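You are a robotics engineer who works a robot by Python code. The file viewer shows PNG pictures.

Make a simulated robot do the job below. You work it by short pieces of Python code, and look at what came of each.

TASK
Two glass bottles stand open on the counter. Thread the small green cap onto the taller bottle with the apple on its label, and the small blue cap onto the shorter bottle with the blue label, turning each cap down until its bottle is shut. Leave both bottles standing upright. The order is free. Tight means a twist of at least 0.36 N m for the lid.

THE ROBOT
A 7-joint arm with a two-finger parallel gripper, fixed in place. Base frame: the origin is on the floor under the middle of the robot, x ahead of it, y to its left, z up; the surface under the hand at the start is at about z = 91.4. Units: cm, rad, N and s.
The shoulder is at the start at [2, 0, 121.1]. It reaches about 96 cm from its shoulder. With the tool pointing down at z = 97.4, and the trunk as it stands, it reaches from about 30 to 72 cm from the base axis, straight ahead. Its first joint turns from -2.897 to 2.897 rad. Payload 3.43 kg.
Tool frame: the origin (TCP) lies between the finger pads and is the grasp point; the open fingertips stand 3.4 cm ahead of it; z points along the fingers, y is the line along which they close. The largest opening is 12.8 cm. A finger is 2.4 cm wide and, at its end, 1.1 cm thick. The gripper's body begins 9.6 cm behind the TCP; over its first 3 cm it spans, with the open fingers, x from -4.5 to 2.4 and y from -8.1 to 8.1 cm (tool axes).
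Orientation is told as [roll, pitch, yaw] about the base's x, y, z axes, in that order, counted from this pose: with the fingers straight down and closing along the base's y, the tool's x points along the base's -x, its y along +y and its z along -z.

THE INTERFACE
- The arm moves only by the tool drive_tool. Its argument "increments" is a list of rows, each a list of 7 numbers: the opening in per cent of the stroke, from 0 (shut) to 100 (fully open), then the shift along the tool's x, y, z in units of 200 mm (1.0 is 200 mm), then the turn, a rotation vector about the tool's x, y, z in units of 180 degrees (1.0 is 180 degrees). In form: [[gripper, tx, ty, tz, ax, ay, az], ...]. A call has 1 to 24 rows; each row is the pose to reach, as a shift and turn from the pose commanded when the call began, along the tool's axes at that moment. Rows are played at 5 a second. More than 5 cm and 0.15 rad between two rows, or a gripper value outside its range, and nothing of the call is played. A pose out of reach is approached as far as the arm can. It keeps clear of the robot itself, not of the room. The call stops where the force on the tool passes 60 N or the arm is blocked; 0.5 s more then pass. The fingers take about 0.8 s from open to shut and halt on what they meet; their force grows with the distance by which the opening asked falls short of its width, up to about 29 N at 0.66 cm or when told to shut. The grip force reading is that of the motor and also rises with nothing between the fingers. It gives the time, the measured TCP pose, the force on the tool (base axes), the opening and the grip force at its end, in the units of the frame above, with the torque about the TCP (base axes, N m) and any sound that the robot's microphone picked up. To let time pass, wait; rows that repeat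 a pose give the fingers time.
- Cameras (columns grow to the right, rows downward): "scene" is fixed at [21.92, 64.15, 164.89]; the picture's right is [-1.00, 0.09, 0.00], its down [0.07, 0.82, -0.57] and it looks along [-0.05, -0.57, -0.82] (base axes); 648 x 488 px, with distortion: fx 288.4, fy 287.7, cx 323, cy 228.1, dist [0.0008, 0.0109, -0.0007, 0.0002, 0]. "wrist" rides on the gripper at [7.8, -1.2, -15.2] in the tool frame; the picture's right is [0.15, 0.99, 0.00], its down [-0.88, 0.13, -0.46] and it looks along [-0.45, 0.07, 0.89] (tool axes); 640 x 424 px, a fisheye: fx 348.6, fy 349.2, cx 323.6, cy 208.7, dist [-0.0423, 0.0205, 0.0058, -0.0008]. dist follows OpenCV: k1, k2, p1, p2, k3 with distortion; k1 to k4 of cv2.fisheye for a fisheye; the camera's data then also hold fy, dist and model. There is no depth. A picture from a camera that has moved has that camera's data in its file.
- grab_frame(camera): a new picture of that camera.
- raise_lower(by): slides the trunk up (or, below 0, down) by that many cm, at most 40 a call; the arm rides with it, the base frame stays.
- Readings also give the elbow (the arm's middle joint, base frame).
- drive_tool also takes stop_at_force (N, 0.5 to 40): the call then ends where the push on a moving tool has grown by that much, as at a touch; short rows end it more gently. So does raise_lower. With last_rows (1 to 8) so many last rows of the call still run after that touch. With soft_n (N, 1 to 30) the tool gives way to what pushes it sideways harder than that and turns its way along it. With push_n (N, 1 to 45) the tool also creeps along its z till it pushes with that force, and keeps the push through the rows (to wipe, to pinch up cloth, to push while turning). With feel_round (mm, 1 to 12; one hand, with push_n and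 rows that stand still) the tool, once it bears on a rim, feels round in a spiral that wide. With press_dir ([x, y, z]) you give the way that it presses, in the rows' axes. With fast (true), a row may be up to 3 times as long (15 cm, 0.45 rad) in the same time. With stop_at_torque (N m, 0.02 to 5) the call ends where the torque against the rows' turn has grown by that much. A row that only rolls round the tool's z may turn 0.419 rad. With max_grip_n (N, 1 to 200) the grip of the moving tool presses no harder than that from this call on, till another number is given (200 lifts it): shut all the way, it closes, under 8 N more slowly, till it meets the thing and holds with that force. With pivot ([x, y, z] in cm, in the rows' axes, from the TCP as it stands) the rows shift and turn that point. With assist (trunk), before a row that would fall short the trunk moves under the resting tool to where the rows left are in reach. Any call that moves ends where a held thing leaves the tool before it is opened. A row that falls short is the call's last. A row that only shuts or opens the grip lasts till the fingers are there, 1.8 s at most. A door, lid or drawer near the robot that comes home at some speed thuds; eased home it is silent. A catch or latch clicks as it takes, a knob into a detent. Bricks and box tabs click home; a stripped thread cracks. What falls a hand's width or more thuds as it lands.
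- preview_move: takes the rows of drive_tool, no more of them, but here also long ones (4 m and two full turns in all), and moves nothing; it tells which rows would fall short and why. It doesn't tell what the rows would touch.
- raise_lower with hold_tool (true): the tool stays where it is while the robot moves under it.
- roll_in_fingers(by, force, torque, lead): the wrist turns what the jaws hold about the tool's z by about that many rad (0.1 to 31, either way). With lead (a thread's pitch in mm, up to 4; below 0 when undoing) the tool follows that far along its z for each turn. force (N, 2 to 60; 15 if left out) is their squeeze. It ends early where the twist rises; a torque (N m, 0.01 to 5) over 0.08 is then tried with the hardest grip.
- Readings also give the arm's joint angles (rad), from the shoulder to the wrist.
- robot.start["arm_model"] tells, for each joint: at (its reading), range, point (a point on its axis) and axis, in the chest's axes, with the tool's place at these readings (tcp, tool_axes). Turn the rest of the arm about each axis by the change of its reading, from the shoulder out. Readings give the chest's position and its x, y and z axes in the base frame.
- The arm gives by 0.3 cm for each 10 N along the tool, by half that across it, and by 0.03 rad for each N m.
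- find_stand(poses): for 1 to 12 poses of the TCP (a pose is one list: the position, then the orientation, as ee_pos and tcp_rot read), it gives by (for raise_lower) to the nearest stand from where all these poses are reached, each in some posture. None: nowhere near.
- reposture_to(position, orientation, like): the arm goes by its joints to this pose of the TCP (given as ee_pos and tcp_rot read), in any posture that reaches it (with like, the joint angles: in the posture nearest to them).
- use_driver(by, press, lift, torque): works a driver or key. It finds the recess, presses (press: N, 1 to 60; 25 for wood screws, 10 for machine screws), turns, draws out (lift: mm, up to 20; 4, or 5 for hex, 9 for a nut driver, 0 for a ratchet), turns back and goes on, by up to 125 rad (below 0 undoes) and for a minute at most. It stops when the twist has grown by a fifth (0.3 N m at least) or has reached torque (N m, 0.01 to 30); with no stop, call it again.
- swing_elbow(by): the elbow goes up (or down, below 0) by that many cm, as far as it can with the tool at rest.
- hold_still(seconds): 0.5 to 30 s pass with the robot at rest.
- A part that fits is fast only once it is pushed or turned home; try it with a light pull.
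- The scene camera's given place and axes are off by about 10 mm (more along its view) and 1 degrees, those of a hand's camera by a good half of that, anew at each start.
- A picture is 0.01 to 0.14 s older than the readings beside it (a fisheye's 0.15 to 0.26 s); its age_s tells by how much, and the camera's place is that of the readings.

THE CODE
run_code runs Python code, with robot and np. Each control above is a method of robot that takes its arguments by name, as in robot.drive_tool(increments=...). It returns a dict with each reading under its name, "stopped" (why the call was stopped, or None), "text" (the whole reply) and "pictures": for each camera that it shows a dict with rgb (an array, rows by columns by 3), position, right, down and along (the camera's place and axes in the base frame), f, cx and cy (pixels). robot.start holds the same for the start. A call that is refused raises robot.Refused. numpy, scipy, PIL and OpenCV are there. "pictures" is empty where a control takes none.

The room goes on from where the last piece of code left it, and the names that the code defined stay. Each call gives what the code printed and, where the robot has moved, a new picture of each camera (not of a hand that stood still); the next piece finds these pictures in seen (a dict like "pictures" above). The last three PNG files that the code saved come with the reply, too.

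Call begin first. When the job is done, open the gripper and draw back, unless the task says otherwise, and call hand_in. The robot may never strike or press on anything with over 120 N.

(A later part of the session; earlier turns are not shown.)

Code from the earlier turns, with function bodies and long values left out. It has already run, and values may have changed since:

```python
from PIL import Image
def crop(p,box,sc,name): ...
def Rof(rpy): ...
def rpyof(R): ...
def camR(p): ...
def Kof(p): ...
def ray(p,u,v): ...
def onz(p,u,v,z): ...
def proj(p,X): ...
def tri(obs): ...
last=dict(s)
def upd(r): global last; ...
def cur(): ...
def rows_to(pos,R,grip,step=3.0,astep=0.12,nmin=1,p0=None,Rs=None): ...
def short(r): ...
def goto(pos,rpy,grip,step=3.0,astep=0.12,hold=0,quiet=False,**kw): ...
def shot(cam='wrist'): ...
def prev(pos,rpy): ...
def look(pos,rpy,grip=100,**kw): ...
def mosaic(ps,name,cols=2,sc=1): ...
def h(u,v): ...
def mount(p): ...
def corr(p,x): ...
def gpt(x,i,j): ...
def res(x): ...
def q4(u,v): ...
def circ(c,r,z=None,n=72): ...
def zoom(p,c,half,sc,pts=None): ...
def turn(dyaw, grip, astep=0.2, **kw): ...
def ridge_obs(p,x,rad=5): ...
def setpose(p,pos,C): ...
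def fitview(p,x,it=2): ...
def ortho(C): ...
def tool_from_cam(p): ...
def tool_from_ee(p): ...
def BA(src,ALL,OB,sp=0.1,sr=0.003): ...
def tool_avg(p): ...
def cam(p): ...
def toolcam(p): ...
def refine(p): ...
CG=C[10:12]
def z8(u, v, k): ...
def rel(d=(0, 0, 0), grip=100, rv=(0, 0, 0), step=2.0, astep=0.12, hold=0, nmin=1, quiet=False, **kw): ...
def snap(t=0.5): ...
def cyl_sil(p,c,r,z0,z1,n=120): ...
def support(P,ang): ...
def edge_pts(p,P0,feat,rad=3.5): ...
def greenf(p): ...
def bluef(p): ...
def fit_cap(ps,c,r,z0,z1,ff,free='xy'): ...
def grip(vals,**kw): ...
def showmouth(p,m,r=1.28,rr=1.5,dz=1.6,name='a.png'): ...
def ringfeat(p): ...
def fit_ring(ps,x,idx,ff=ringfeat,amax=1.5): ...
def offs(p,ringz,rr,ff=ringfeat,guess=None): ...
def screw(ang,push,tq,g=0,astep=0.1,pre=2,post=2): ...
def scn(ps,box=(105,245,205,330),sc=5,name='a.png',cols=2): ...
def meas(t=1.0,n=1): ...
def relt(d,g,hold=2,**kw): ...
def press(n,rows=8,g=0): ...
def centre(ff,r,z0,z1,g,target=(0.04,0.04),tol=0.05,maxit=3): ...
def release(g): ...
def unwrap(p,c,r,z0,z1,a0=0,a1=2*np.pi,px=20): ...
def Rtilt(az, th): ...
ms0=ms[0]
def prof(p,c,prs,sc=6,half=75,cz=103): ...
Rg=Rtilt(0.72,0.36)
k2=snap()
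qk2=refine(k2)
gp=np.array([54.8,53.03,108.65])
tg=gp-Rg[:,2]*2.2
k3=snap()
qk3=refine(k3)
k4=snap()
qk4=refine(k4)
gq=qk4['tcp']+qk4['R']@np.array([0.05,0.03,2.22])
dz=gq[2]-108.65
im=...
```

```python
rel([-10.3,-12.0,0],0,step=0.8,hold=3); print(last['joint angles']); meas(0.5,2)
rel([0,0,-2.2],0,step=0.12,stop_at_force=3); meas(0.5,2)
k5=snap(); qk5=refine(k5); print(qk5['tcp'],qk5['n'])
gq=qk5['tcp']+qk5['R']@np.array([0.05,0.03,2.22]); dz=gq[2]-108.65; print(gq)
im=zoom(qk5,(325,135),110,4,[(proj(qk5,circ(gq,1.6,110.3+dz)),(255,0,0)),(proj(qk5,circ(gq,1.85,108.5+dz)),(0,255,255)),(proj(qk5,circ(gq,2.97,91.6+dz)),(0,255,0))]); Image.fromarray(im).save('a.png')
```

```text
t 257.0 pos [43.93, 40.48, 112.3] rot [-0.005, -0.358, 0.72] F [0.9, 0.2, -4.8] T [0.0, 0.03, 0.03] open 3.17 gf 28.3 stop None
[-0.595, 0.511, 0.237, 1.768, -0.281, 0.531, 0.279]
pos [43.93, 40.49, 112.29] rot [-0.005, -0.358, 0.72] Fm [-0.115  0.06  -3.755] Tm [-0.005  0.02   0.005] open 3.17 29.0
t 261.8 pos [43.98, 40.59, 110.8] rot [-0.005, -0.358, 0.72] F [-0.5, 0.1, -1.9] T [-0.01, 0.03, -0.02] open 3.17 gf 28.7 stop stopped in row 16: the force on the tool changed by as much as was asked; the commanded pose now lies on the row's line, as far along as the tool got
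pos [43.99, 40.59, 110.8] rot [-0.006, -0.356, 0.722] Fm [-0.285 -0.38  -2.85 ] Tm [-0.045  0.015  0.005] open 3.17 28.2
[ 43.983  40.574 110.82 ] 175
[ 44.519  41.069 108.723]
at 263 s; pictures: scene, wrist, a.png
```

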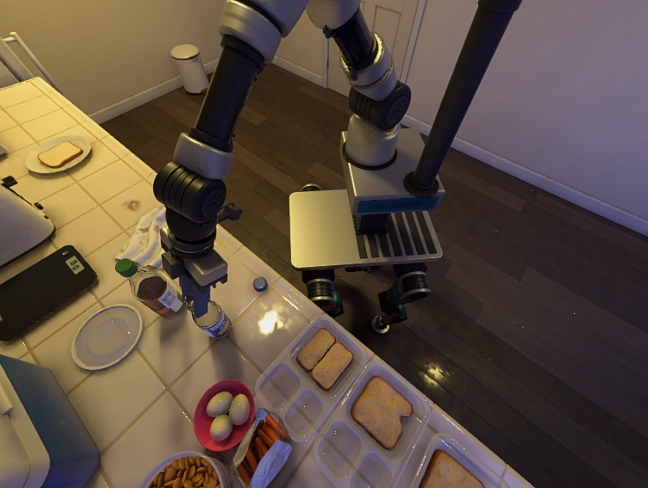

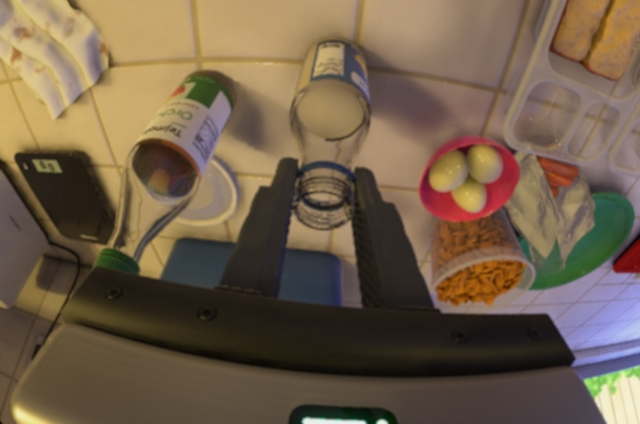

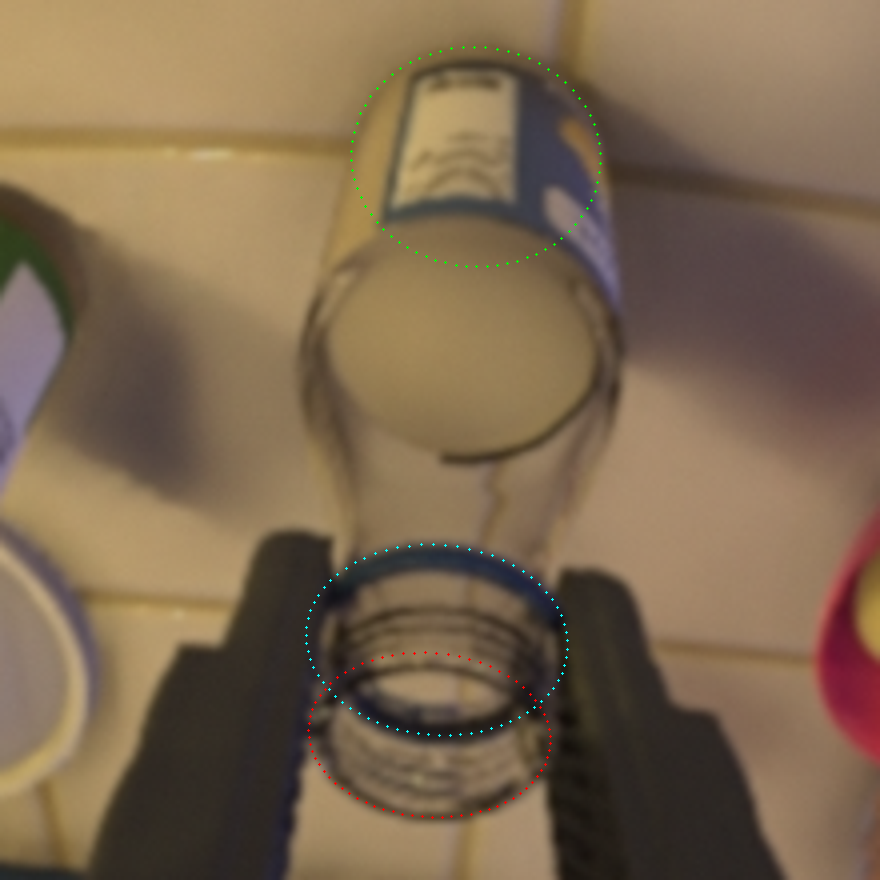

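```python
rel([0,0,-0.14],0,hold=2); meas(0.5,2)
grip([20,23,25,27,30,35,42,50,50])
rel([-0.5,-0.5,5.5],50,step=1.2)
U=[]
U.append(look([44.5,41.05,114.3],[0,0,0.75],50))
U.append(look([44.5,41.05,114.3],[0,0,2.3],50,astep=0.14))
turn(-1.55,50)
U.append(look([44.5,41.05,114.3],[0,0,-0.8],50,astep=0.14))
print(last['joint angles'])
CU=[refine(u) for u in U]
def bring(p): I=p['rgb'].astype(float); return (I[...,2]-I[...,0])-0.3*I[...,0]
rb,e=fit_ring(CU+[qk5],[44.52,41.07,108.55,1.85],[0,1,2,3],bring); print(rb,e)
for p in CU: print(fit_ring([p],rb,[0,1],bring),p['tcp'])
mosaic([zoom(p,(325,178),45,6,[(proj(p,circ(rb,1.6,110.3)),(255,0,0)),(proj(p,circ(rb,rb[3])),(0,255,255))]) for p in CU],'a.png')
```

```text
t 264.0 pos [43.99, 40.6, 110.8] rot [-0.004, -0.358, 0.72] F [-0.9, -0.5, -0.6] T [-0.06, 0.07, -0.01] open 3.17 gf 29.1 stop None
pos [43.98, 40.58, 110.8] rot [-0.004, -0.358, 0.72] Fm [-0.33  -0.745 -0.39 ] Tm [-0.02  0.04  0.  ] open 3.17 29.3
t 267.8 pos [43.94, 40.63, 110.7] rot [-0.002, -0.364, 0.722] F [-0.5, -0.3, 0.9] T [0.01, -0.01, -0.01] open 6.43 gf 0.0 stop None
t 269.3 pos [43.4, 39.98, 116.18] rot [-0.002, -0.364, 0.722] F [-0.4, 0.1, 0.3] T [0.01, 0.04, -0.01] open 6.43 gf 0.1 stop None
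t 270.7 pos [44.58, 41.25, 114.41] rot [-0.003, 0.002, 0.752] F [0.3, 0.0, -0.6] T [0.0, 0.0, -0.05] open 6.43 gf 0.0 stop None
t 274.3 pos [44.6, 40.9, 114.2] rot [0.0, 0.0, 2.298] F [-0.2, -1.0, 0.0] T [-0.01, 0.0, 0.0] open 6.43 gf 0.0 stop None
t 277.0 pos [44.55, 40.9, 114.22] rot [0.003, -0.002, 0.749] F [-0.5, -0.4, 0.3] T [0.03, -0.02, 0.02] open 6.43 gf 0.1 stop None
t 280.1 pos [44.46, 41.08, 114.33] rot [-0.005, 0.002, -0.801] F [-0.8, -0.7, -0.5] T [-0.01, -0.01, -0.02] open 6.43 gf 0.0 stop None
[-0.81, 0.702, -0.068, 1.302, 0.049, 1.145, 1.539]
[ 44.369  40.966 108.787   1.838] 0.19182879420304744
(array([ 44.359,  40.972, 108.787,   1.838]), np.float64(0.2002555436295097)) [ 44.666  41.093 114.42 ]
(array([ 44.374,  40.967, 108.787,   1.838]), np.float64(0.11649993575862538)) [ 44.555  40.917 114.313]
(array([ 44.372,  40.96 , 108.787,   1.838]), np.float64(0.1935649047009207)) [ 44.478  41.07  114.377]
at 281 s; pictures: scene, wrist, a.png
```

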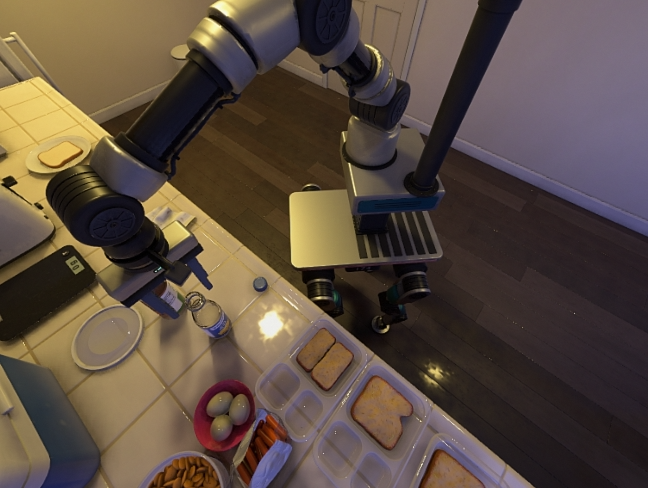

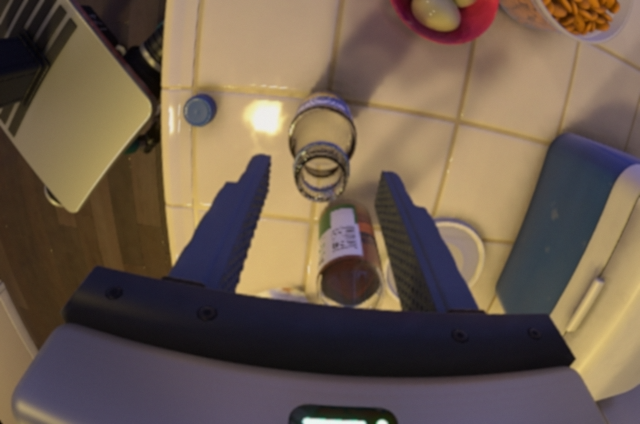

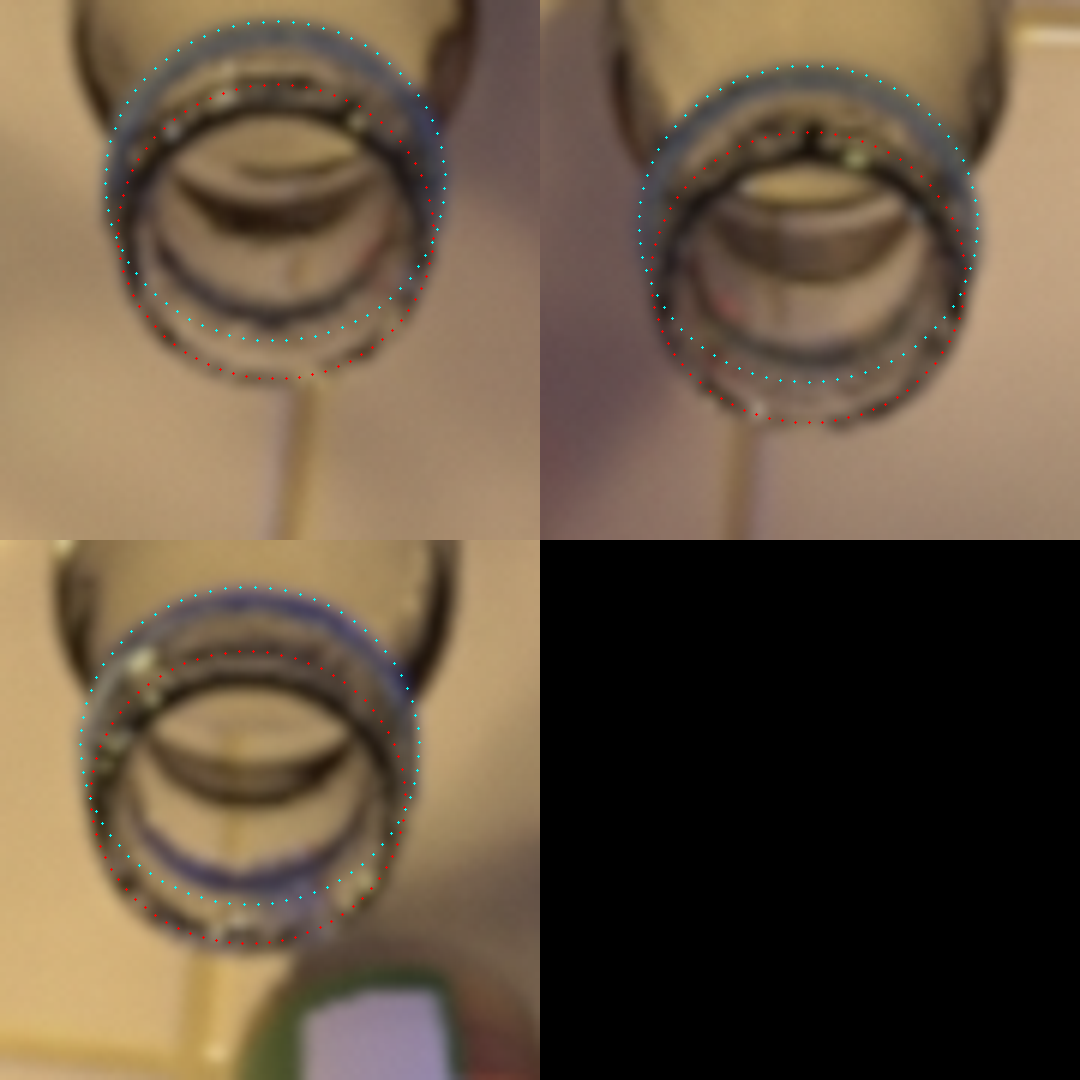

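```python
goto([42,38,118],[0,0,0.8],55,astep=0.14)
goto([34.7,30.4,117],[0,0,0.8],55)
goto([34.7,30.4,100],[0,0,0.8],55,step=2,stop_at_force=8); print(last['joint angles'])
goto([34.7,30.4,96.2],[0,0,0.8],55,step=1,hold=2,stop_at_force=5)
c1=snap(); qc=refine(c1); print(qc['tcp'],rpyof(qc['R']))
print(fit_cap([qc,*CG],[34.7,30.4],1.78,91.4,93.1,bluef,'all'), fit_cap([qc],[34.7,30.4],1.78,91.4,93.1,bluef,'xy'))
```

```text
t 283.6 pos [41.95, 38.03, 118.04] rot [-0.005, -0.004, 0.805] F [-0.2, 0.5, -0.4] T [-0.03, -0.01, 0.0] open 7.01 gf 0.1 stop None
t 285.0 pos [34.7, 30.36, 117.15] rot [0.002, 0.001, 0.798] F [-0.3, 0.0, 0.6] T [0.0, -0.01, 0.04] open 7.01 gf 0.0 stop None
t 292.3 pos [34.68, 30.2, 99.88] rot [0.002, 0.003, 0.798] F [0.6, -0.9, 0.6] T [0.0, -0.04, 0.01] open 7.01 gf 0.2 stop None
[-0.574, 0.618, 0.209, 1.993, -0.227, 0.555, 0.141]
t 294.3 pos [34.78, 30.7, 96.3] rot [0.002, 0.003, 0.798] F [-0.3, -0.4, 0.6] T [0.0, -0.02, 0.0] open 7.01 gf 0.0 stop None
[34.735 30.562 96.274] [0.002 0.003 0.797]
(array([34.669, 30.473,  1.83 , 91.4  , 92.941]), np.float64(0.2878694196654692)) (array([34.613, 30.456,  1.78 , 91.4  , 93.1  ]), np.float64(0.3120038428598164))
at 295 s; pictures: scene, wrist
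```

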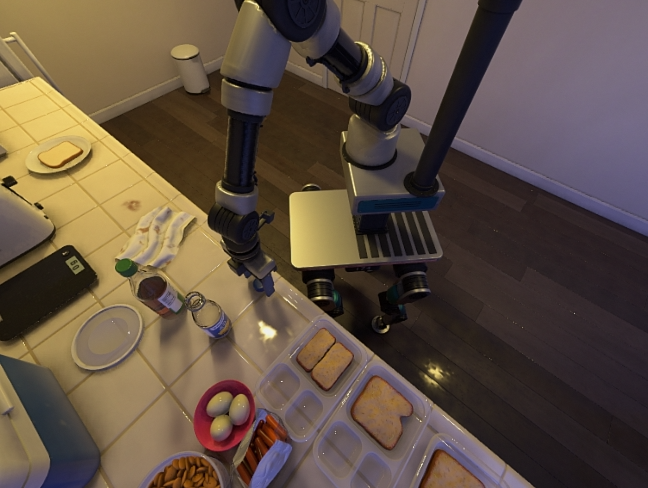

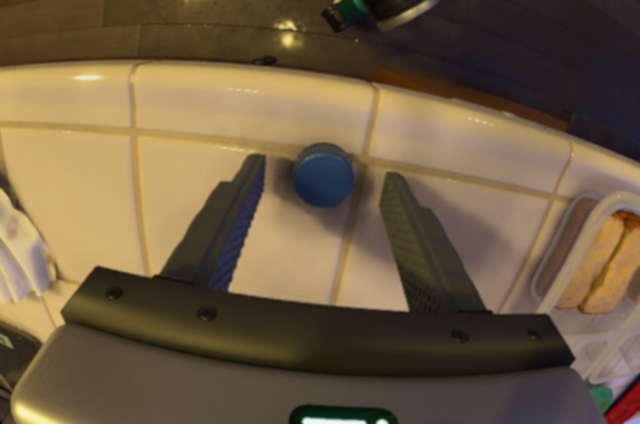

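```python
rel([-0.06,-0.08,-0.6],55,hold=1)
rel([0,0,-1.4],55,step=0.12,stop_at_force=3)
rel([0,0,0.2],55,hold=2)
b=centre(bluef,1.82,3.6,2.0,55,target=(0.03,0.03),tol=0.06)
grip([42,34,31,29,26,22,10,0,0])
rel([0,0,4],0,step=1,hold=2)
c5=snap(); xb,e=fit_cap([toolcam(c5)],[0,0],1.82,3.6,2.0,bluef,'xy'); print(last['mean force'],xb,e,fit_cap([toolcam(c5)],[0,0],1.82,3.6,2.0,bluef,'all'))
mosaic([zoom(p,(325,180),50,6,[(proj(p,circ([0,0,2.0],1.82)),(255,0,0)),(proj(p,circ([0,0,3.6],1.82)),(0,255,255))]) for p in (toolcam(b),toolcam(c5))],'a.png')
```

```text
t 295.7 pos [34.71, 30.69, 95.65] rot [0.002, 0.003, 0.798] F [-1.0, -0.3, 0.3] T [0.03, 0.01, 0.01] open 7.01 gf 0.0 stop None
t 298.2 pos [34.74, 30.56, 94.84] rot [0.0, 0.001, 0.798] F [0.9, -0.2, 0.0] T [0.02, -0.04, 0.0] open 7.01 gf 0.1 stop stopped in row 10: the force on the tool changed by as much as was asked; the commanded pose now lies on the row's line, as far along as the tool got
t 298.9 pos [34.59, 30.46, 95.02] rot [0.002, 0.001, 0.798] F [-0.4, 0.4, 0.5] T [0.02, 0.01, 0.01] open 7.01 gf 0.1 stop None
offset [-0.017  0.017] 0.20540393931821654 [34.602 30.433 95.042]
t 301.8 pos [34.6, 30.46, 95.04] rot [0.002, 0.001, 0.798] F [-0.3, -1.1, 1.0] T [0.03, -0.02, 0.02] open 3.68 gf 28.9 stop None
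t 303.1 pos [34.71, 30.6, 98.79] rot [0.002, 0.003, 0.798] F [-1.5, 0.6, 0.1] T [0.0, 0.05, 0.03] open 3.68 gf 28.2 stop None
[-0.06, 0.04, 0.23] [0.032 0.039 1.82  3.6   2.   ] 0.2148146610119568 (array([0.052, 0.049, 1.789, 3.6  , 1.929]), np.float64(0.21853319533613558))
at 304 s; pictures: scene, wrist, a.png
```

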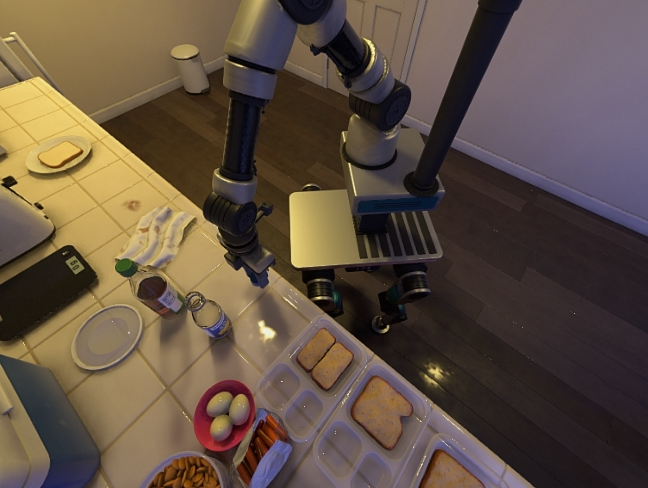

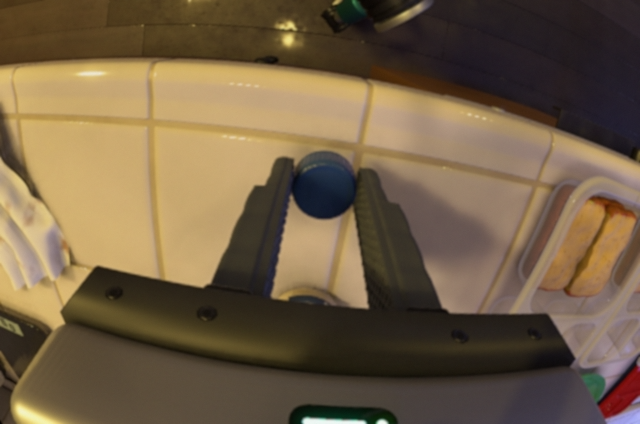

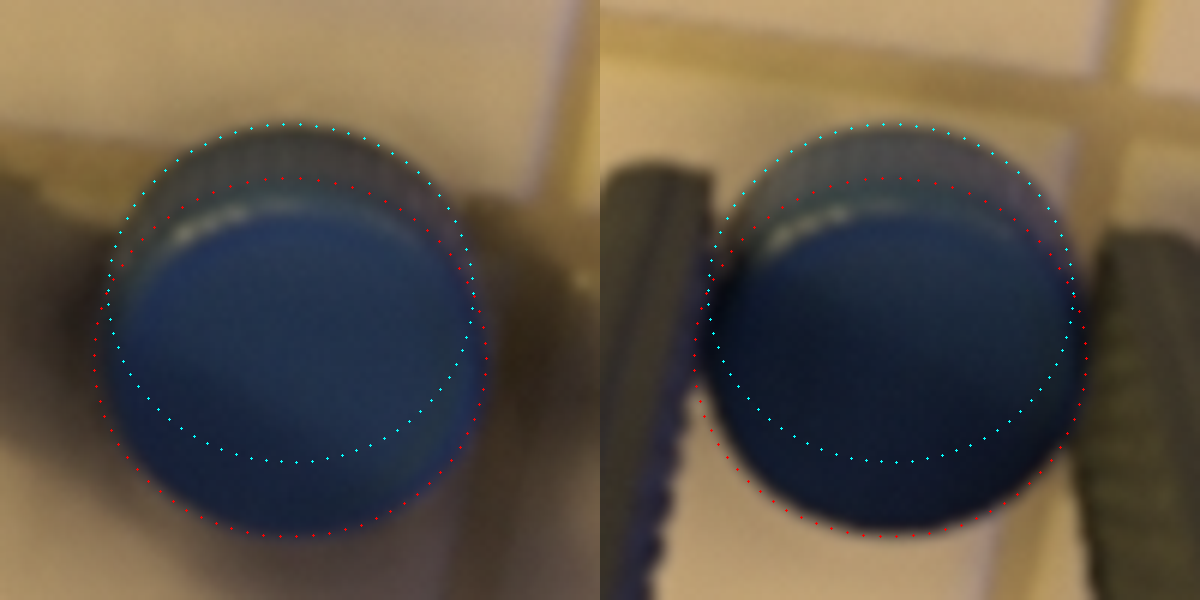

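```python
goto([35.5,31.5,117],[0,0,0.8],0)
goto([40,36,117],[0,0,2.0],0)
goto([44.37,40.97,116.2],[0,0,3.0],0,hold=2)
print(last['joint angles'],last['elbow'])
a1=snap(); o=offs(a1,rb[2],rb[3],bring); print(o[:3])
rel([o[0][0],o[0][1],-1.4],0,step=0.5,hold=2)
a2=snap(1.0); print(last['mean force'],last['torque']); o=offs(a2,rb[2],rb[3],bring); print(o[:3]); qa=showmouth(a2,[*rb[:2],110.4],r=1.6,rr=rb[3],dz=110.4-rb[2])
```

```text
t 305.8 pos [35.3, 31.22, 117.25] rot [0.0, -0.001, 0.804] F [-0.2, 0.3, -0.1] T [0.01, 0.03, -0.01] open 3.68 gf 28.4 stop None
t 308.4 pos [40.19, 36.11, 117.06] rot [0.0, 0.004, 1.993] F [-0.8, 0.2, -0.5] T [0.0, 0.01, -0.01] open 3.68 gf 28.7 stop None
t 310.7 pos [44.28, 41.07, 116.27] rot [-0.003, -0.002, 3.001] F [1.1, 0.3, -0.3] T [0.0, 0.04, 0.01] open 3.68 gf 29.0 stop None
[-0.368, 0.77, 0.686, 1.297, -0.482, 1.241, -1.934] [26.43, 11.59, 149.54]
(array([ 0.087, -0.117]), np.float64(0.19059485435121815), array([ 44.24 ,  41.045, 116.189]))
t 312.2 pos [44.38, 40.91, 114.76] rot [-0.003, -0.002, 3.001] F [0.2, 0.2, -0.5] T [0.0, -0.04, 0.0] open 3.68 gf 28.9 stop None
[0.01, 0.09, -0.01] [0.0, 0.0, -0.02]
(array([ 0.048, -0.032]), np.float64(0.19159826063709318), array([ 44.292,  40.938, 114.69 ]))
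tcp [ 44.337  40.947 114.754] [-0.004 -0.002  3.   ] 167
at 313 s; pictures: scene, wrist, a.png
```

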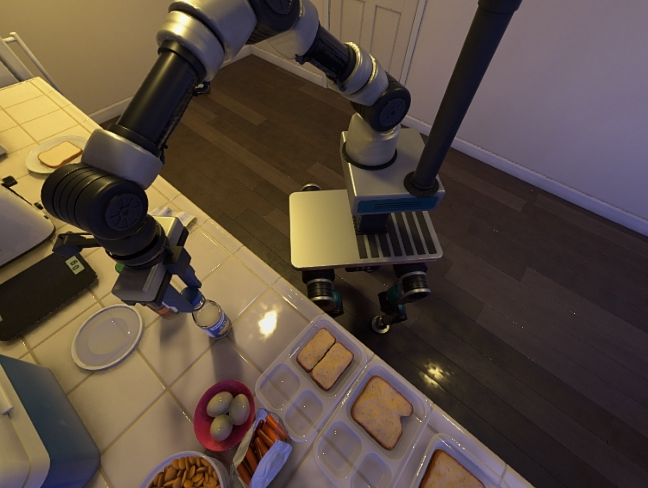

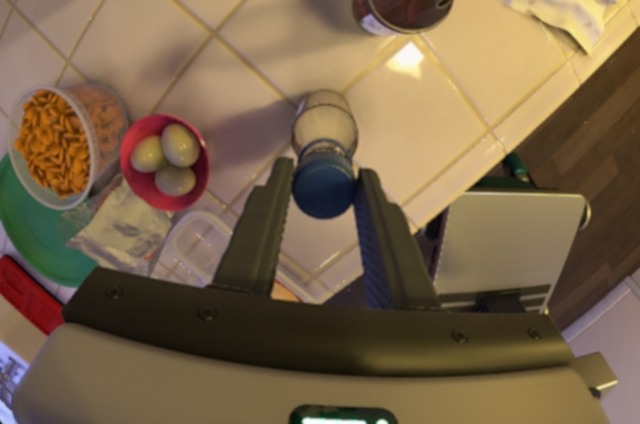

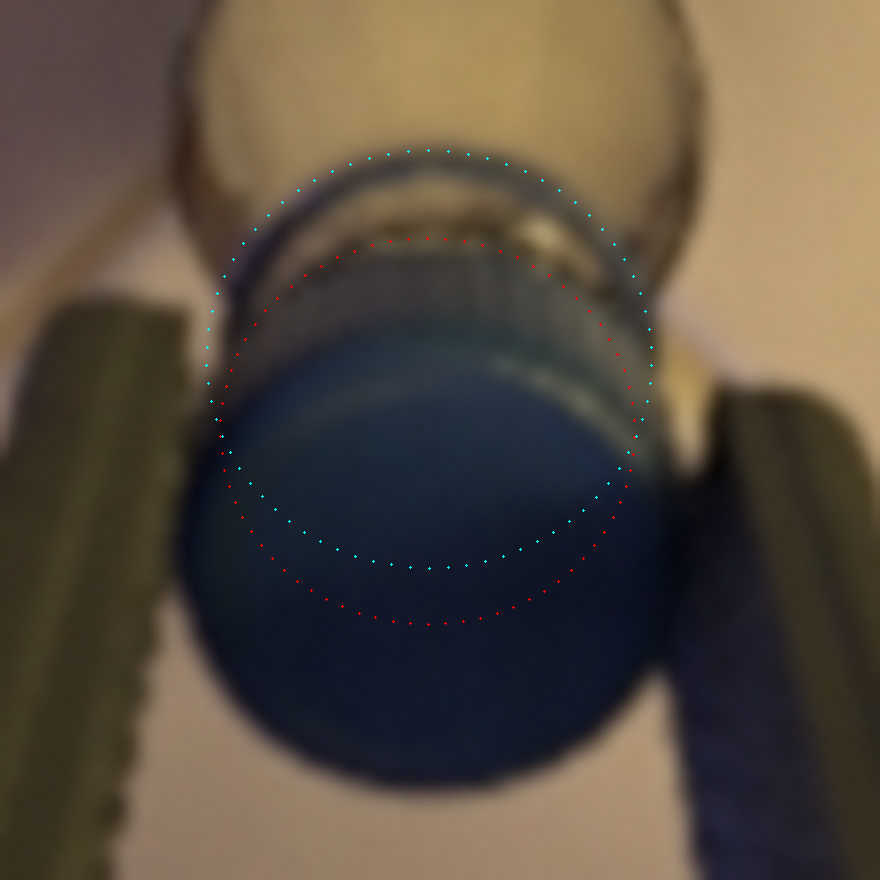

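```python
rel([0.03,-0.02,-2.4],0,step=0.12,stop_at_force=4)
a3=snap(1.0); print(last['mean force'],last['torque']); o=offs(a3,rb[2],rb[3],bring); print(o[:3]); qa=showmouth(a3,[*rb[:2],110.4],r=1.6,rr=rb[3],dz=110.4-rb[2])
```

```text
t 317.2 pos [44.35, 40.88, 113.2] rot [-0.003, -0.002, 3.001] F [0.2, 0.9, 0.7] T [0.01, 0.0, 0.02] open 3.68 gf 28.6 stop stopped in row 17: the force on the tool changed by as much as was asked; the commanded pose now lies on the row's line, as far along as the tool got
[-0.09, 0.2, -0.05] [0.04, -0.01, 0.03]
(array([-0.087, -0.   ]), np.float64(0.19802310176393867), array([ 44.262,  40.894, 113.172]))
tcp [ 44.32   40.96  113.176] [-0.003 -0.001  3.   ] 166
at 318 s; pictures: scene, wrist, a.png
```

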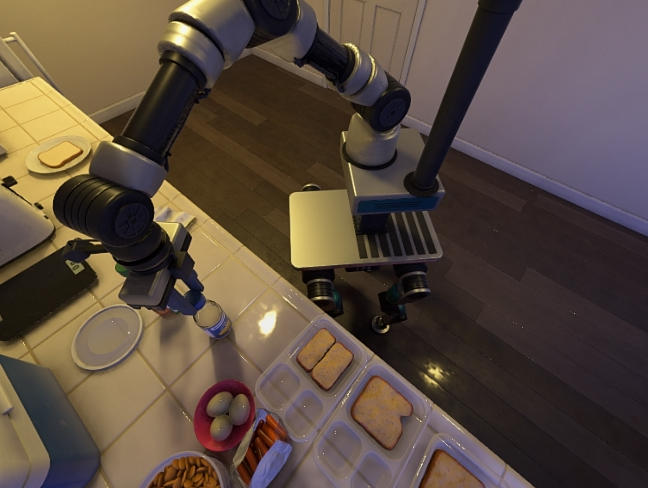

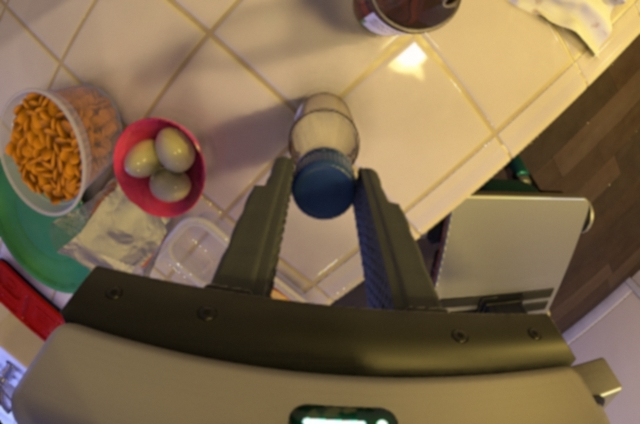

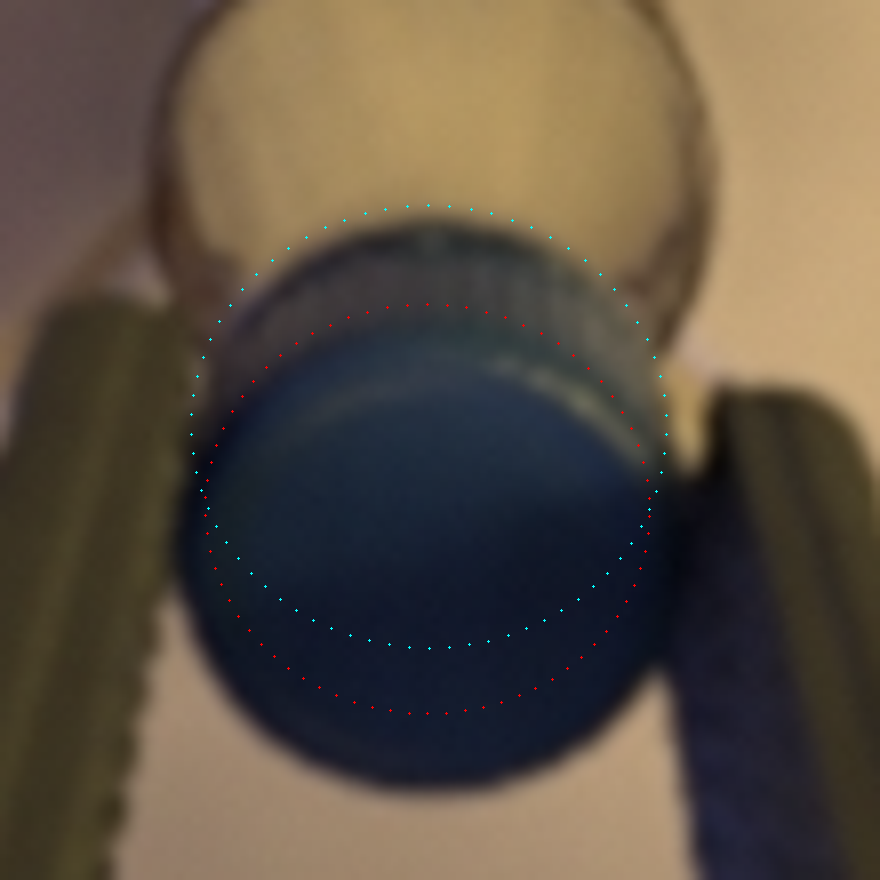

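```python
SCN=[shot('scene')]
for k in range(6):
    r=screw(0.8,10 if k<2 else 14,0.2); SCN.append(shot('scene'))
    if r['stopped'] or (k>1 and r['torque'][2]>0.09): break
BX=(175,285,245,345)
scn(SCN,box=BX,sc=5,cols=4)
```

```text
t 320.8 pos [44.35, 40.87, 113.15] rot [0.001, -0.005, 2.209] F [-1.7, 0.6, 9.9] T [-0.11, 0.08, 0.05] open 3.68 gf 28.2 stop None
    ['mean force: [-0.86, 0.48, 10.18]', 'joint angles: [-0.464, 0.759, 0.501, 1.332, -0.368, 1.145, -1.21]']
t 323.4 pos [44.41, 40.94, 113.1] rot [0.002, -0.004, 1.41] F [0.2, 0.8, 10.1] T [-0.08, 0.14, 0.02] open 3.68 gf 28.8 stop None
    ['mean force: [-0.24, 1.13, 10.16]', 'joint angles: [-0.564, 0.726, 0.328, 1.335, -0.236, 1.115, -0.492]']
t 326.0 pos [44.37, 41.1, 112.98] rot [0.01, -0.002, 0.61] F [-1.7, -0.7, 14.1] T [0.11, 0.14, 0.02] open 3.68 gf 29.1 stop None
    ['mean force: [-1.57, 0.69, 13.75]', 'joint angles: [-0.672, 0.714, 0.154, 1.33, -0.103, 1.105, 0.225]']
t 328.6 pos [44.35, 41.06, 112.93] rot [0.013, -0.004, -0.191] F [-0.5, 2.2, 14.5] T [0.07, 0.13, 0.05] open 3.68 gf 29.1 stop None
    ['mean force: [-1.24, 1.96, 14.33]', 'joint angles: [-0.782, 0.702, -0.023, 1.344, 0.023, 1.086, 0.946]']
t 331.3 pos [44.33, 41.09, 112.94] rot [0.008, 0.001, -0.991] F [-0.7, 1.4, 13.0] T [0.06, -0.13, 0.04] open 3.68 gf 28.8 stop None
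    ['mean force: [-0.48, 1.33, 13.97]', 'joint angles: [-0.894, 0.714, -0.199, 1.339, 0.148, 1.096, 1.663]']
t 334.0 pos [44.41, 40.92, 112.87] rot [0.011, -0.001, -1.788] F [0.4, -0.4, 14.1] T [-0.16, -0.04, 0.14] open 3.68 gf 28.4 stop None
    ['mean force: [-0.28, -0.92, 13.34]', 'joint angles: [-1.004, 0.737, -0.377, 1.337, 0.271, 1.115, 2.386]']
at 334 s; pictures: scene, wrist, a.png
```

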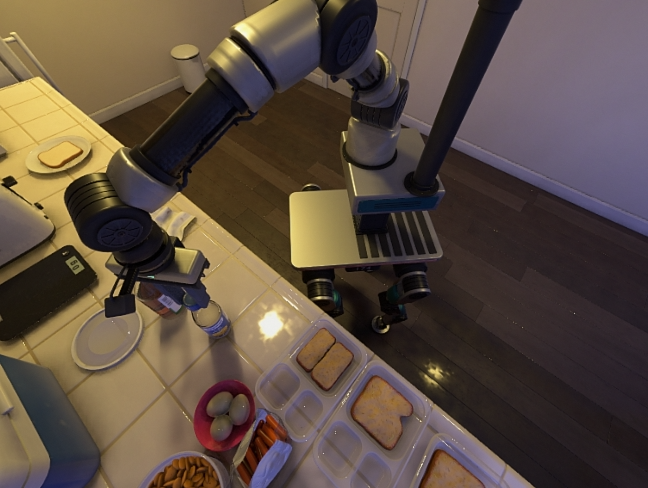

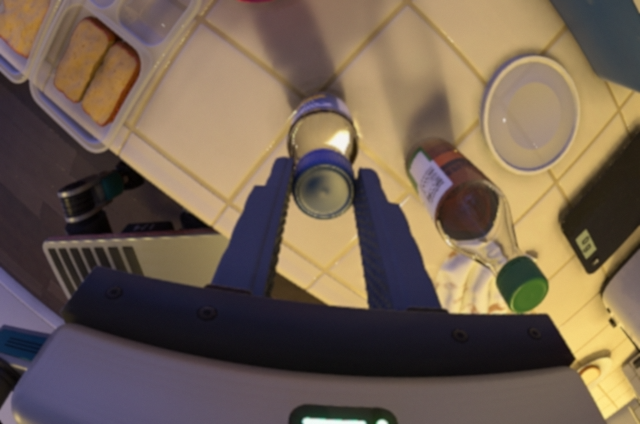

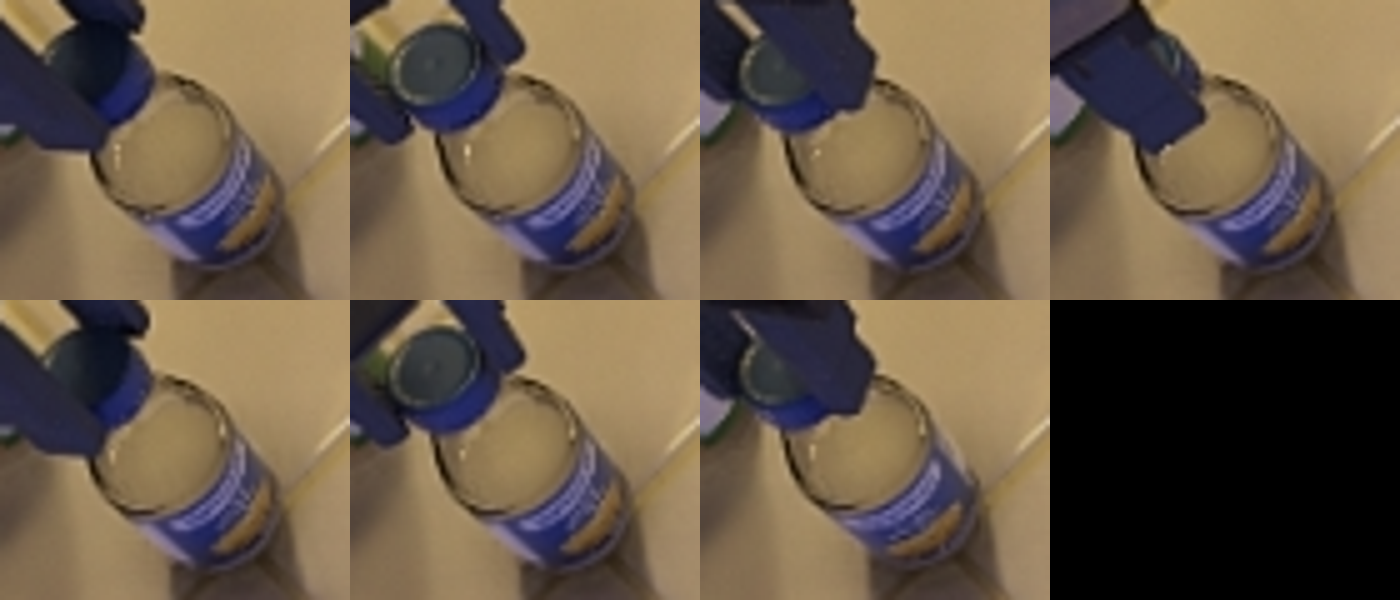

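```python
press(1,8); meas(0.5,1); grip([26,29,32,36,42,42])
turn(3.0,42)
goto([44.37,41.0,113.1],[0,0,1.2],42,hold=2)
centre(bluef,1.82,4.15,2.2,42,tol=0.06,target=(0.03,0.03))
grip([34,31,28,20,0,0]); meas(0.5,2)
press(25,6); press(42,7); meas(0.5,2)
SCN=[shot('scene')]
for k in range(4):
    r=screw(0.06,42,0.65,astep=0.02,pre=0,post=0); SCN.append(shot('scene'))
    if r['stopped'] or r['ee_pos'][2]<112.6: break
scn([SCN[0],SCN[-1]],box=BX,sc=8)
```

```text
t 335.8 pos [44.37, 40.91, 112.88] rot [0.008, -0.002, -1.793] F [0.9, -0.4, 2.1] T [-0.11, -0.24, 0.0] open 3.68 gf 28.3 stop None
pos [44.37, 40.91, 112.88] rot [0.01, -0.002, -1.793] Fm [ 1.33 -0.28  2.55] Tm [-0.05 -0.22  0.  ] open 3.68 29.0
t 338.3 pos [44.4, 40.89, 112.91] rot [0.004, 0.001, -1.792] F [-1.0, 0.1, -0.1] T [0.03, -0.03, 0.01] open 5.38 gf 0.1 stop None
t 341.9 pos [44.41, 40.88, 112.88] rot [0.0, -0.002, 1.206] F [-0.3, 0.6, 1.0] T [0.0, -0.03, -0.01] open 5.38 gf 0.1 stop None
t 342.6 pos [44.36, 40.98, 112.92] rot [0.002, -0.003, 1.199] F [-0.7, -0.1, 0.3] T [0.03, -0.02, -0.02] open 5.38 gf 0.1 stop None
offset [ 0.082 -0.067] 0.33200192234210135 [ 44.252  41.032 112.933]
offset [ 0.016 -0.044] 0.3136955861707662 [ 44.302  40.973 112.952]
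t 345.9 pos [44.32, 40.93, 113.02] rot [0.0, -0.001, 1.199] F [0.2, 0.4, 0.4] T [-0.01, 0.0, -0.01] open 3.64 gf 28.1 stop None
pos [44.32, 40.93, 113.02] rot [0.0, -0.001, 1.199] Fm [ 0.345 -0.5    0.04 ] Tm [ 0.02  0.02 -0.03] open 3.64 27.9
t 348.3 pos [44.35, 40.94, 113.01] rot [0.002, -0.003, 1.197] F [-0.5, -2.3, 24.9] T [-0.21, 0.29, -0.04] open 3.64 gf 28.2 stop None
t 349.9 pos [44.35, 40.94, 112.99] rot [-0.005, -0.014, 1.196] F [-1.2, -2.8, 41.6] T [-0.14, 0.17, -0.05] open 3.64 gf 28.2 stop None
pos [44.35, 40.95, 112.98] rot [-0.007, -0.014, 1.198] Fm [-1.32  -2.585 41.175] Tm [-0.155  0.15  -0.015] open 3.64 27.8
t 352.0 pos [44.4, 41.03, 113.05] rot [-0.01, -0.013, 1.147] F [-0.8, -3.6, 42.4] T [-0.1, 0.07, 0.25] open 3.64 gf 28.7 stop None
    ['joint angles: [-0.602, 0.723, 0.271, 1.339, -0.206, 1.094, -0.248]']
t 353.0 pos [44.4, 41.01, 113.03] rot [-0.007, -0.016, 1.095] F [-1.1, -3.2, 41.5] T [-0.12, 0.11, 0.24] open 3.64 gf 28.5 stop None
    ['joint angles: [-0.607, 0.719, 0.26, 1.342, -0.194, 1.091, -0.202]']
t 354.0 pos [44.36, 41.04, 113.01] rot [-0.007, -0.018, 1.035] F [-1.3, -2.1, 41.8] T [-0.08, 0.08, 0.27] open 3.64 gf 27.8 stop None
    ['joint angles: [-0.616, 0.716, 0.246, 1.346, -0.185, 1.086, -0.148]']
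t 355.1 pos [44.33, 41.1, 113.0] rot [-0.002, -0.017, 0.973] F [-3.4, -1.7, 41.1] T [0.09, 0.11, 0.27] open 3.63 gf 28.2 stop None
    ['joint angles: [-0.623, 0.717, 0.234, 1.34, -0.171, 1.087, -0.093]']
at 355 s; pictures: scene, wrist, a.png
```

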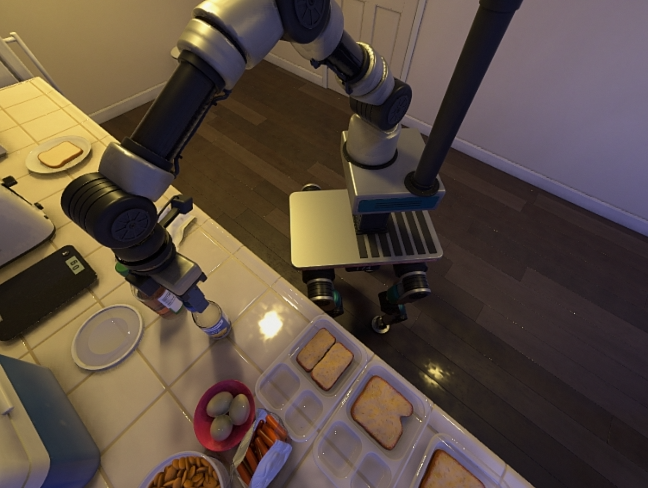

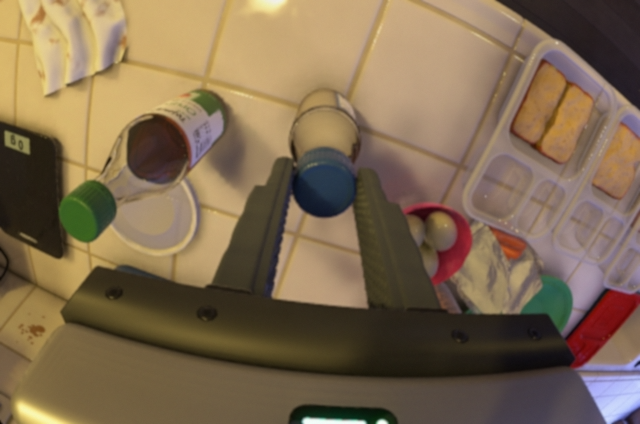

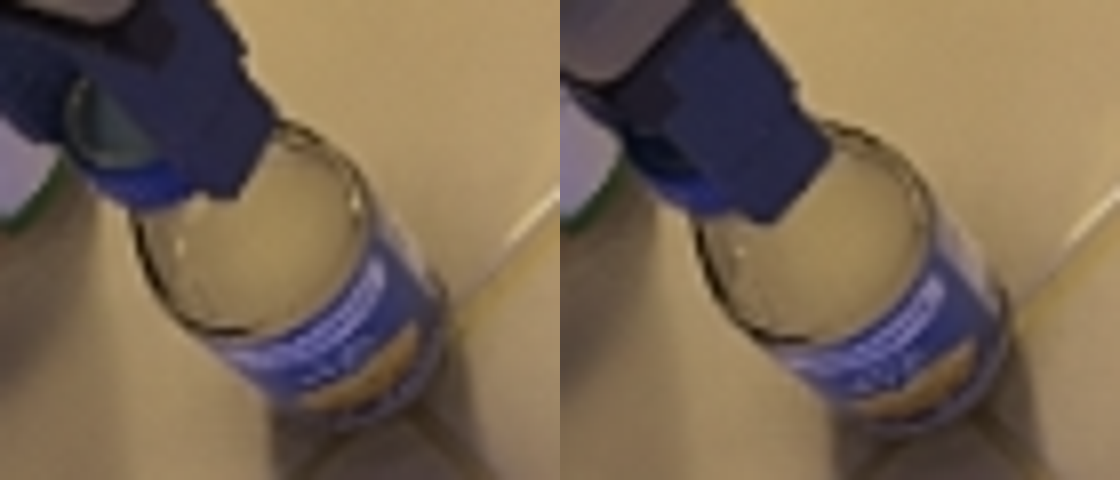

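```python
def cop(F,Tq,hh=0.216,W=3.4):
    return np.array([(-Tq[1]-hh*F[0])/(F[2]+W),(Tq[0]-hh*F[1])/(F[2]+W)])*100
def null(g=0,n=5,tol=0.3,gain=0.06,hh=0.216):
    for i in range(n):
        F,Tq=meas(0.5,2); e=cop(F,Tq,hh); print('   cop',e)
        if np.linalg.norm(e)<tol: break
        rel([-gain*e[0],-gain*e[1],0],g,hold=1,quiet=True)
    return F,Tq
null()
press(45,5); null(n=3)
SCN=[shot('scene')]
for k in range(4):
    r=screw(0.06,45,0.65,astep=0.02,pre=0,post=0); print('   cop',cop(r['ft_force'],r['torque'])); SCN.append(shot('scene'))
    if r['stopped'] or r['ee_pos'][2]<112.6: break
scn([SCN[0],SCN[-1]],box=BX,sc=8)
```

```text
pos [44.34, 41.11, 113.0] rot [-0.002, -0.019, 0.965] Fm [-3.165 -1.02  40.19 ] Tm [0.025 0.085 0.14 ] open 3.63 28.0
   cop [1.373 0.563]
pos [44.31, 41.09, 112.99] rot [-0.005, -0.019, 0.964] Fm [-1.75  0.17 41.82] Tm [0.025 0.075 0.02 ] open 3.63 27.6
   cop [ 0.67  -0.026]
pos [44.31, 41.11, 112.99] rot [-0.006, -0.018, 0.962] Fm [-1.28  -0.63  39.715] Tm [0.    0.035 0.045] open 3.63 28.3
   cop [0.56  0.316]
pos [44.28, 41.08, 112.99] rot [-0.006, -0.02, 0.962] Fm [ 0.38  0.57 39.56] Tm [0.065 0.05  0.035] open 3.63 28.1
   cop [-0.307 -0.135]
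pos [44.28, 41.08, 112.99] rot [-0.006, -0.02, 0.962] Fm [-0.015  0.19  39.125] Tm [0.02  0.035 0.03 ] open 3.63 28.1
   cop [-0.075 -0.049]
t 363.3 pos [44.28, 41.08, 112.99] rot [-0.006, -0.021, 0.961] F [-0.3, 1.0, 45.4] T [0.02, 0.06, 0.0] open 3.63 gf 27.5 stop None
pos [44.28, 41.09, 112.99] rot [-0.004, -0.024, 0.959] Fm [ 0.305 -0.09  44.97 ] Tm [ 0.02   0.065 -0.005] open 3.63 27.9
   cop [-0.271  0.082]
t 365.6 pos [44.33, 41.09, 112.94] rot [-0.005, -0.021, 0.912] F [-0.3, -0.7, 43.2] T [0.0, 0.06, 0.33] open 3.63 gf 28.7 stop None
    ['joint angles: [-0.635, 0.714, 0.218, 1.349, -0.164, 1.079, -0.035]']
   cop [0.01  0.324]
t 366.6 pos [44.37, 41.0, 112.82] rot [0.0, -0.023, 0.859] F [-1.6, 0.5, 43.3] T [0.01, 0.01, 0.37] open 3.67 gf 27.5 stop None
    ['joint angles: [-0.639, 0.716, 0.208, 1.346, -0.154, 1.079, 0.009]']
   cop [ 0.719 -0.21 ]
t 367.6 pos [44.36, 41.0, 112.77] rot [0.0, -0.021, 0.8] F [0.5, -0.5, 44.6] T [-0.03, 0.01, 0.41] open 3.67 gf 28.4 stop None
    ['joint angles: [-0.649, 0.714, 0.194, 1.349, -0.143, 1.073, 0.063]']
   cop [-0.246  0.163]
t 368.6 pos [44.26, 41.05, 112.69] rot [0.002, -0.023, 0.741] F [-0.4, -0.6, 44.6] T [-0.03, -0.06, 0.45] open 3.61 gf 28.3 stop None
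    ['joint angles: [-0.656, 0.712, 0.182, 1.349, -0.133, 1.072, 0.115]']
   cop [0.305 0.207]
at 369 s; pictures: scene, wrist, a.png
```

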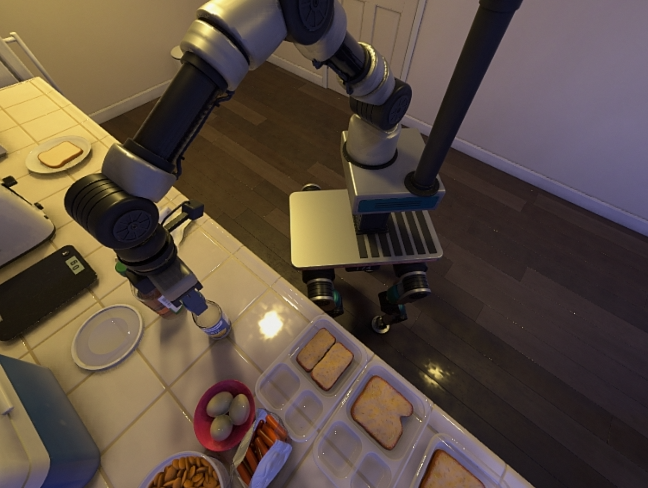

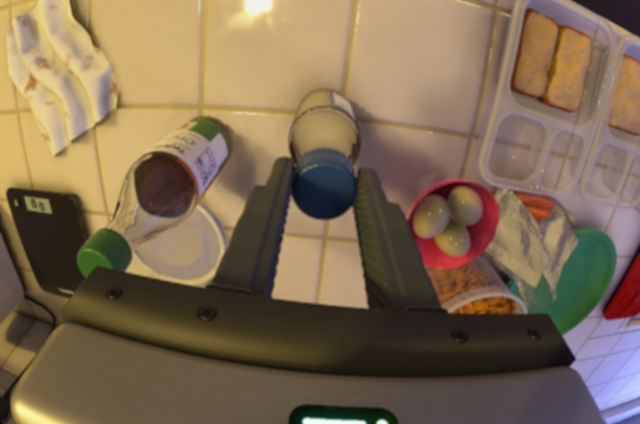

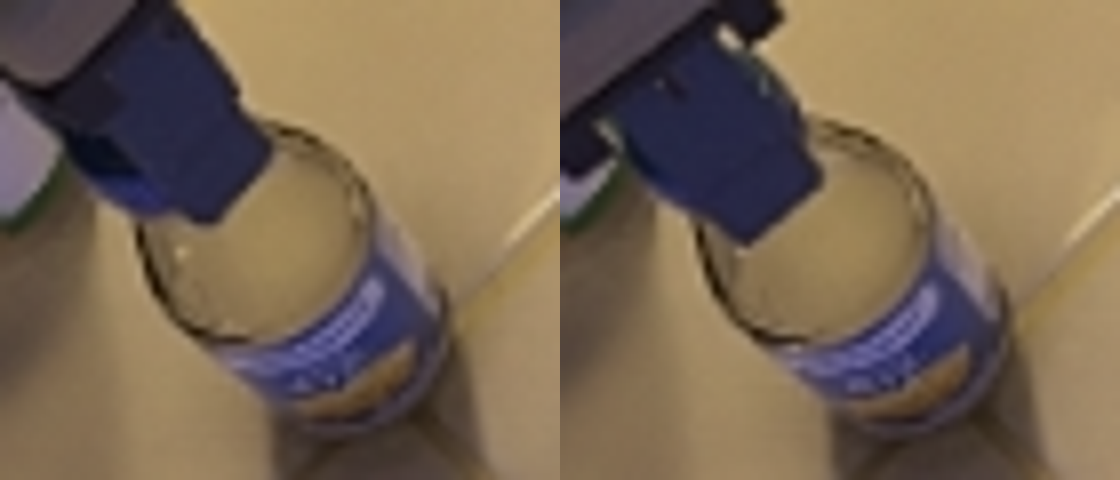

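```python
for k in range(2):
    r=screw(0.05,44,0.65,astep=0.017,pre=0,post=0); print('   cop',cop(r['ft_force'],r['torque'])); SCN.append(shot('scene'))
    if r['stopped'] or r['ee_pos'][2]<112.5: break
release(42)
rel([0,0,0.5],42,hold=2)
b=snap()
scn([SCN[0],SCN[-1]],box=BX,sc=8)
```

```text
t 369.6 pos [44.26, 41.05, 112.68] rot [0.003, -0.022, 0.69] F [0.4, -0.1, 43.0] T [0.02, -0.02, 0.4] open 3.61 gf 27.7 stop None
    ['joint angles: [-0.663, 0.712, 0.169, 1.351, -0.124, 1.072, 0.159]']
   cop [-0.143  0.09 ]
t 370.6 pos [44.27, 41.06, 112.67] rot [0.003, -0.024, 0.642] F [-1.1, 0.0, 45.7] T [-0.01, 0.0, 0.41] open 3.61 gf 28.1 stop None
    ['joint angles: [-0.672, 0.712, 0.157, 1.349, -0.117, 1.07, 0.206]']
   cop [ 0.484 -0.02 ]
t 371.9 pos [44.26, 41.04, 112.68] rot [0.004, -0.018, 0.624] F [1.8, 1.7, 14.8] T [0.24, -0.15, 0.03] open 3.61 gf 28.6 stop None
t 373.9 pos [44.21, 40.96, 112.76] rot [0.006, -0.006, 0.621] F [1.9, 2.1, 1.7] T [0.32, -0.09, -0.05] open 3.61 gf 28.2 stop None
t 376.2 pos [44.16, 40.83, 112.58] rot [-0.001, 0.001, 0.622] F [-0.9, 0.5, 0.5] T [-0.01, 0.01, 0.0] open 5.36 gf 0.0 stop None
t 376.9 pos [44.26, 40.87, 113.15] rot [-0.001, 0.001, 0.622] F [0.0, 0.2, -0.4] T [-0.07, 0.01, -0.01] open 5.36 gf 0.0 stop None
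at 377 s; pictures: scene, wrist, a.png
```

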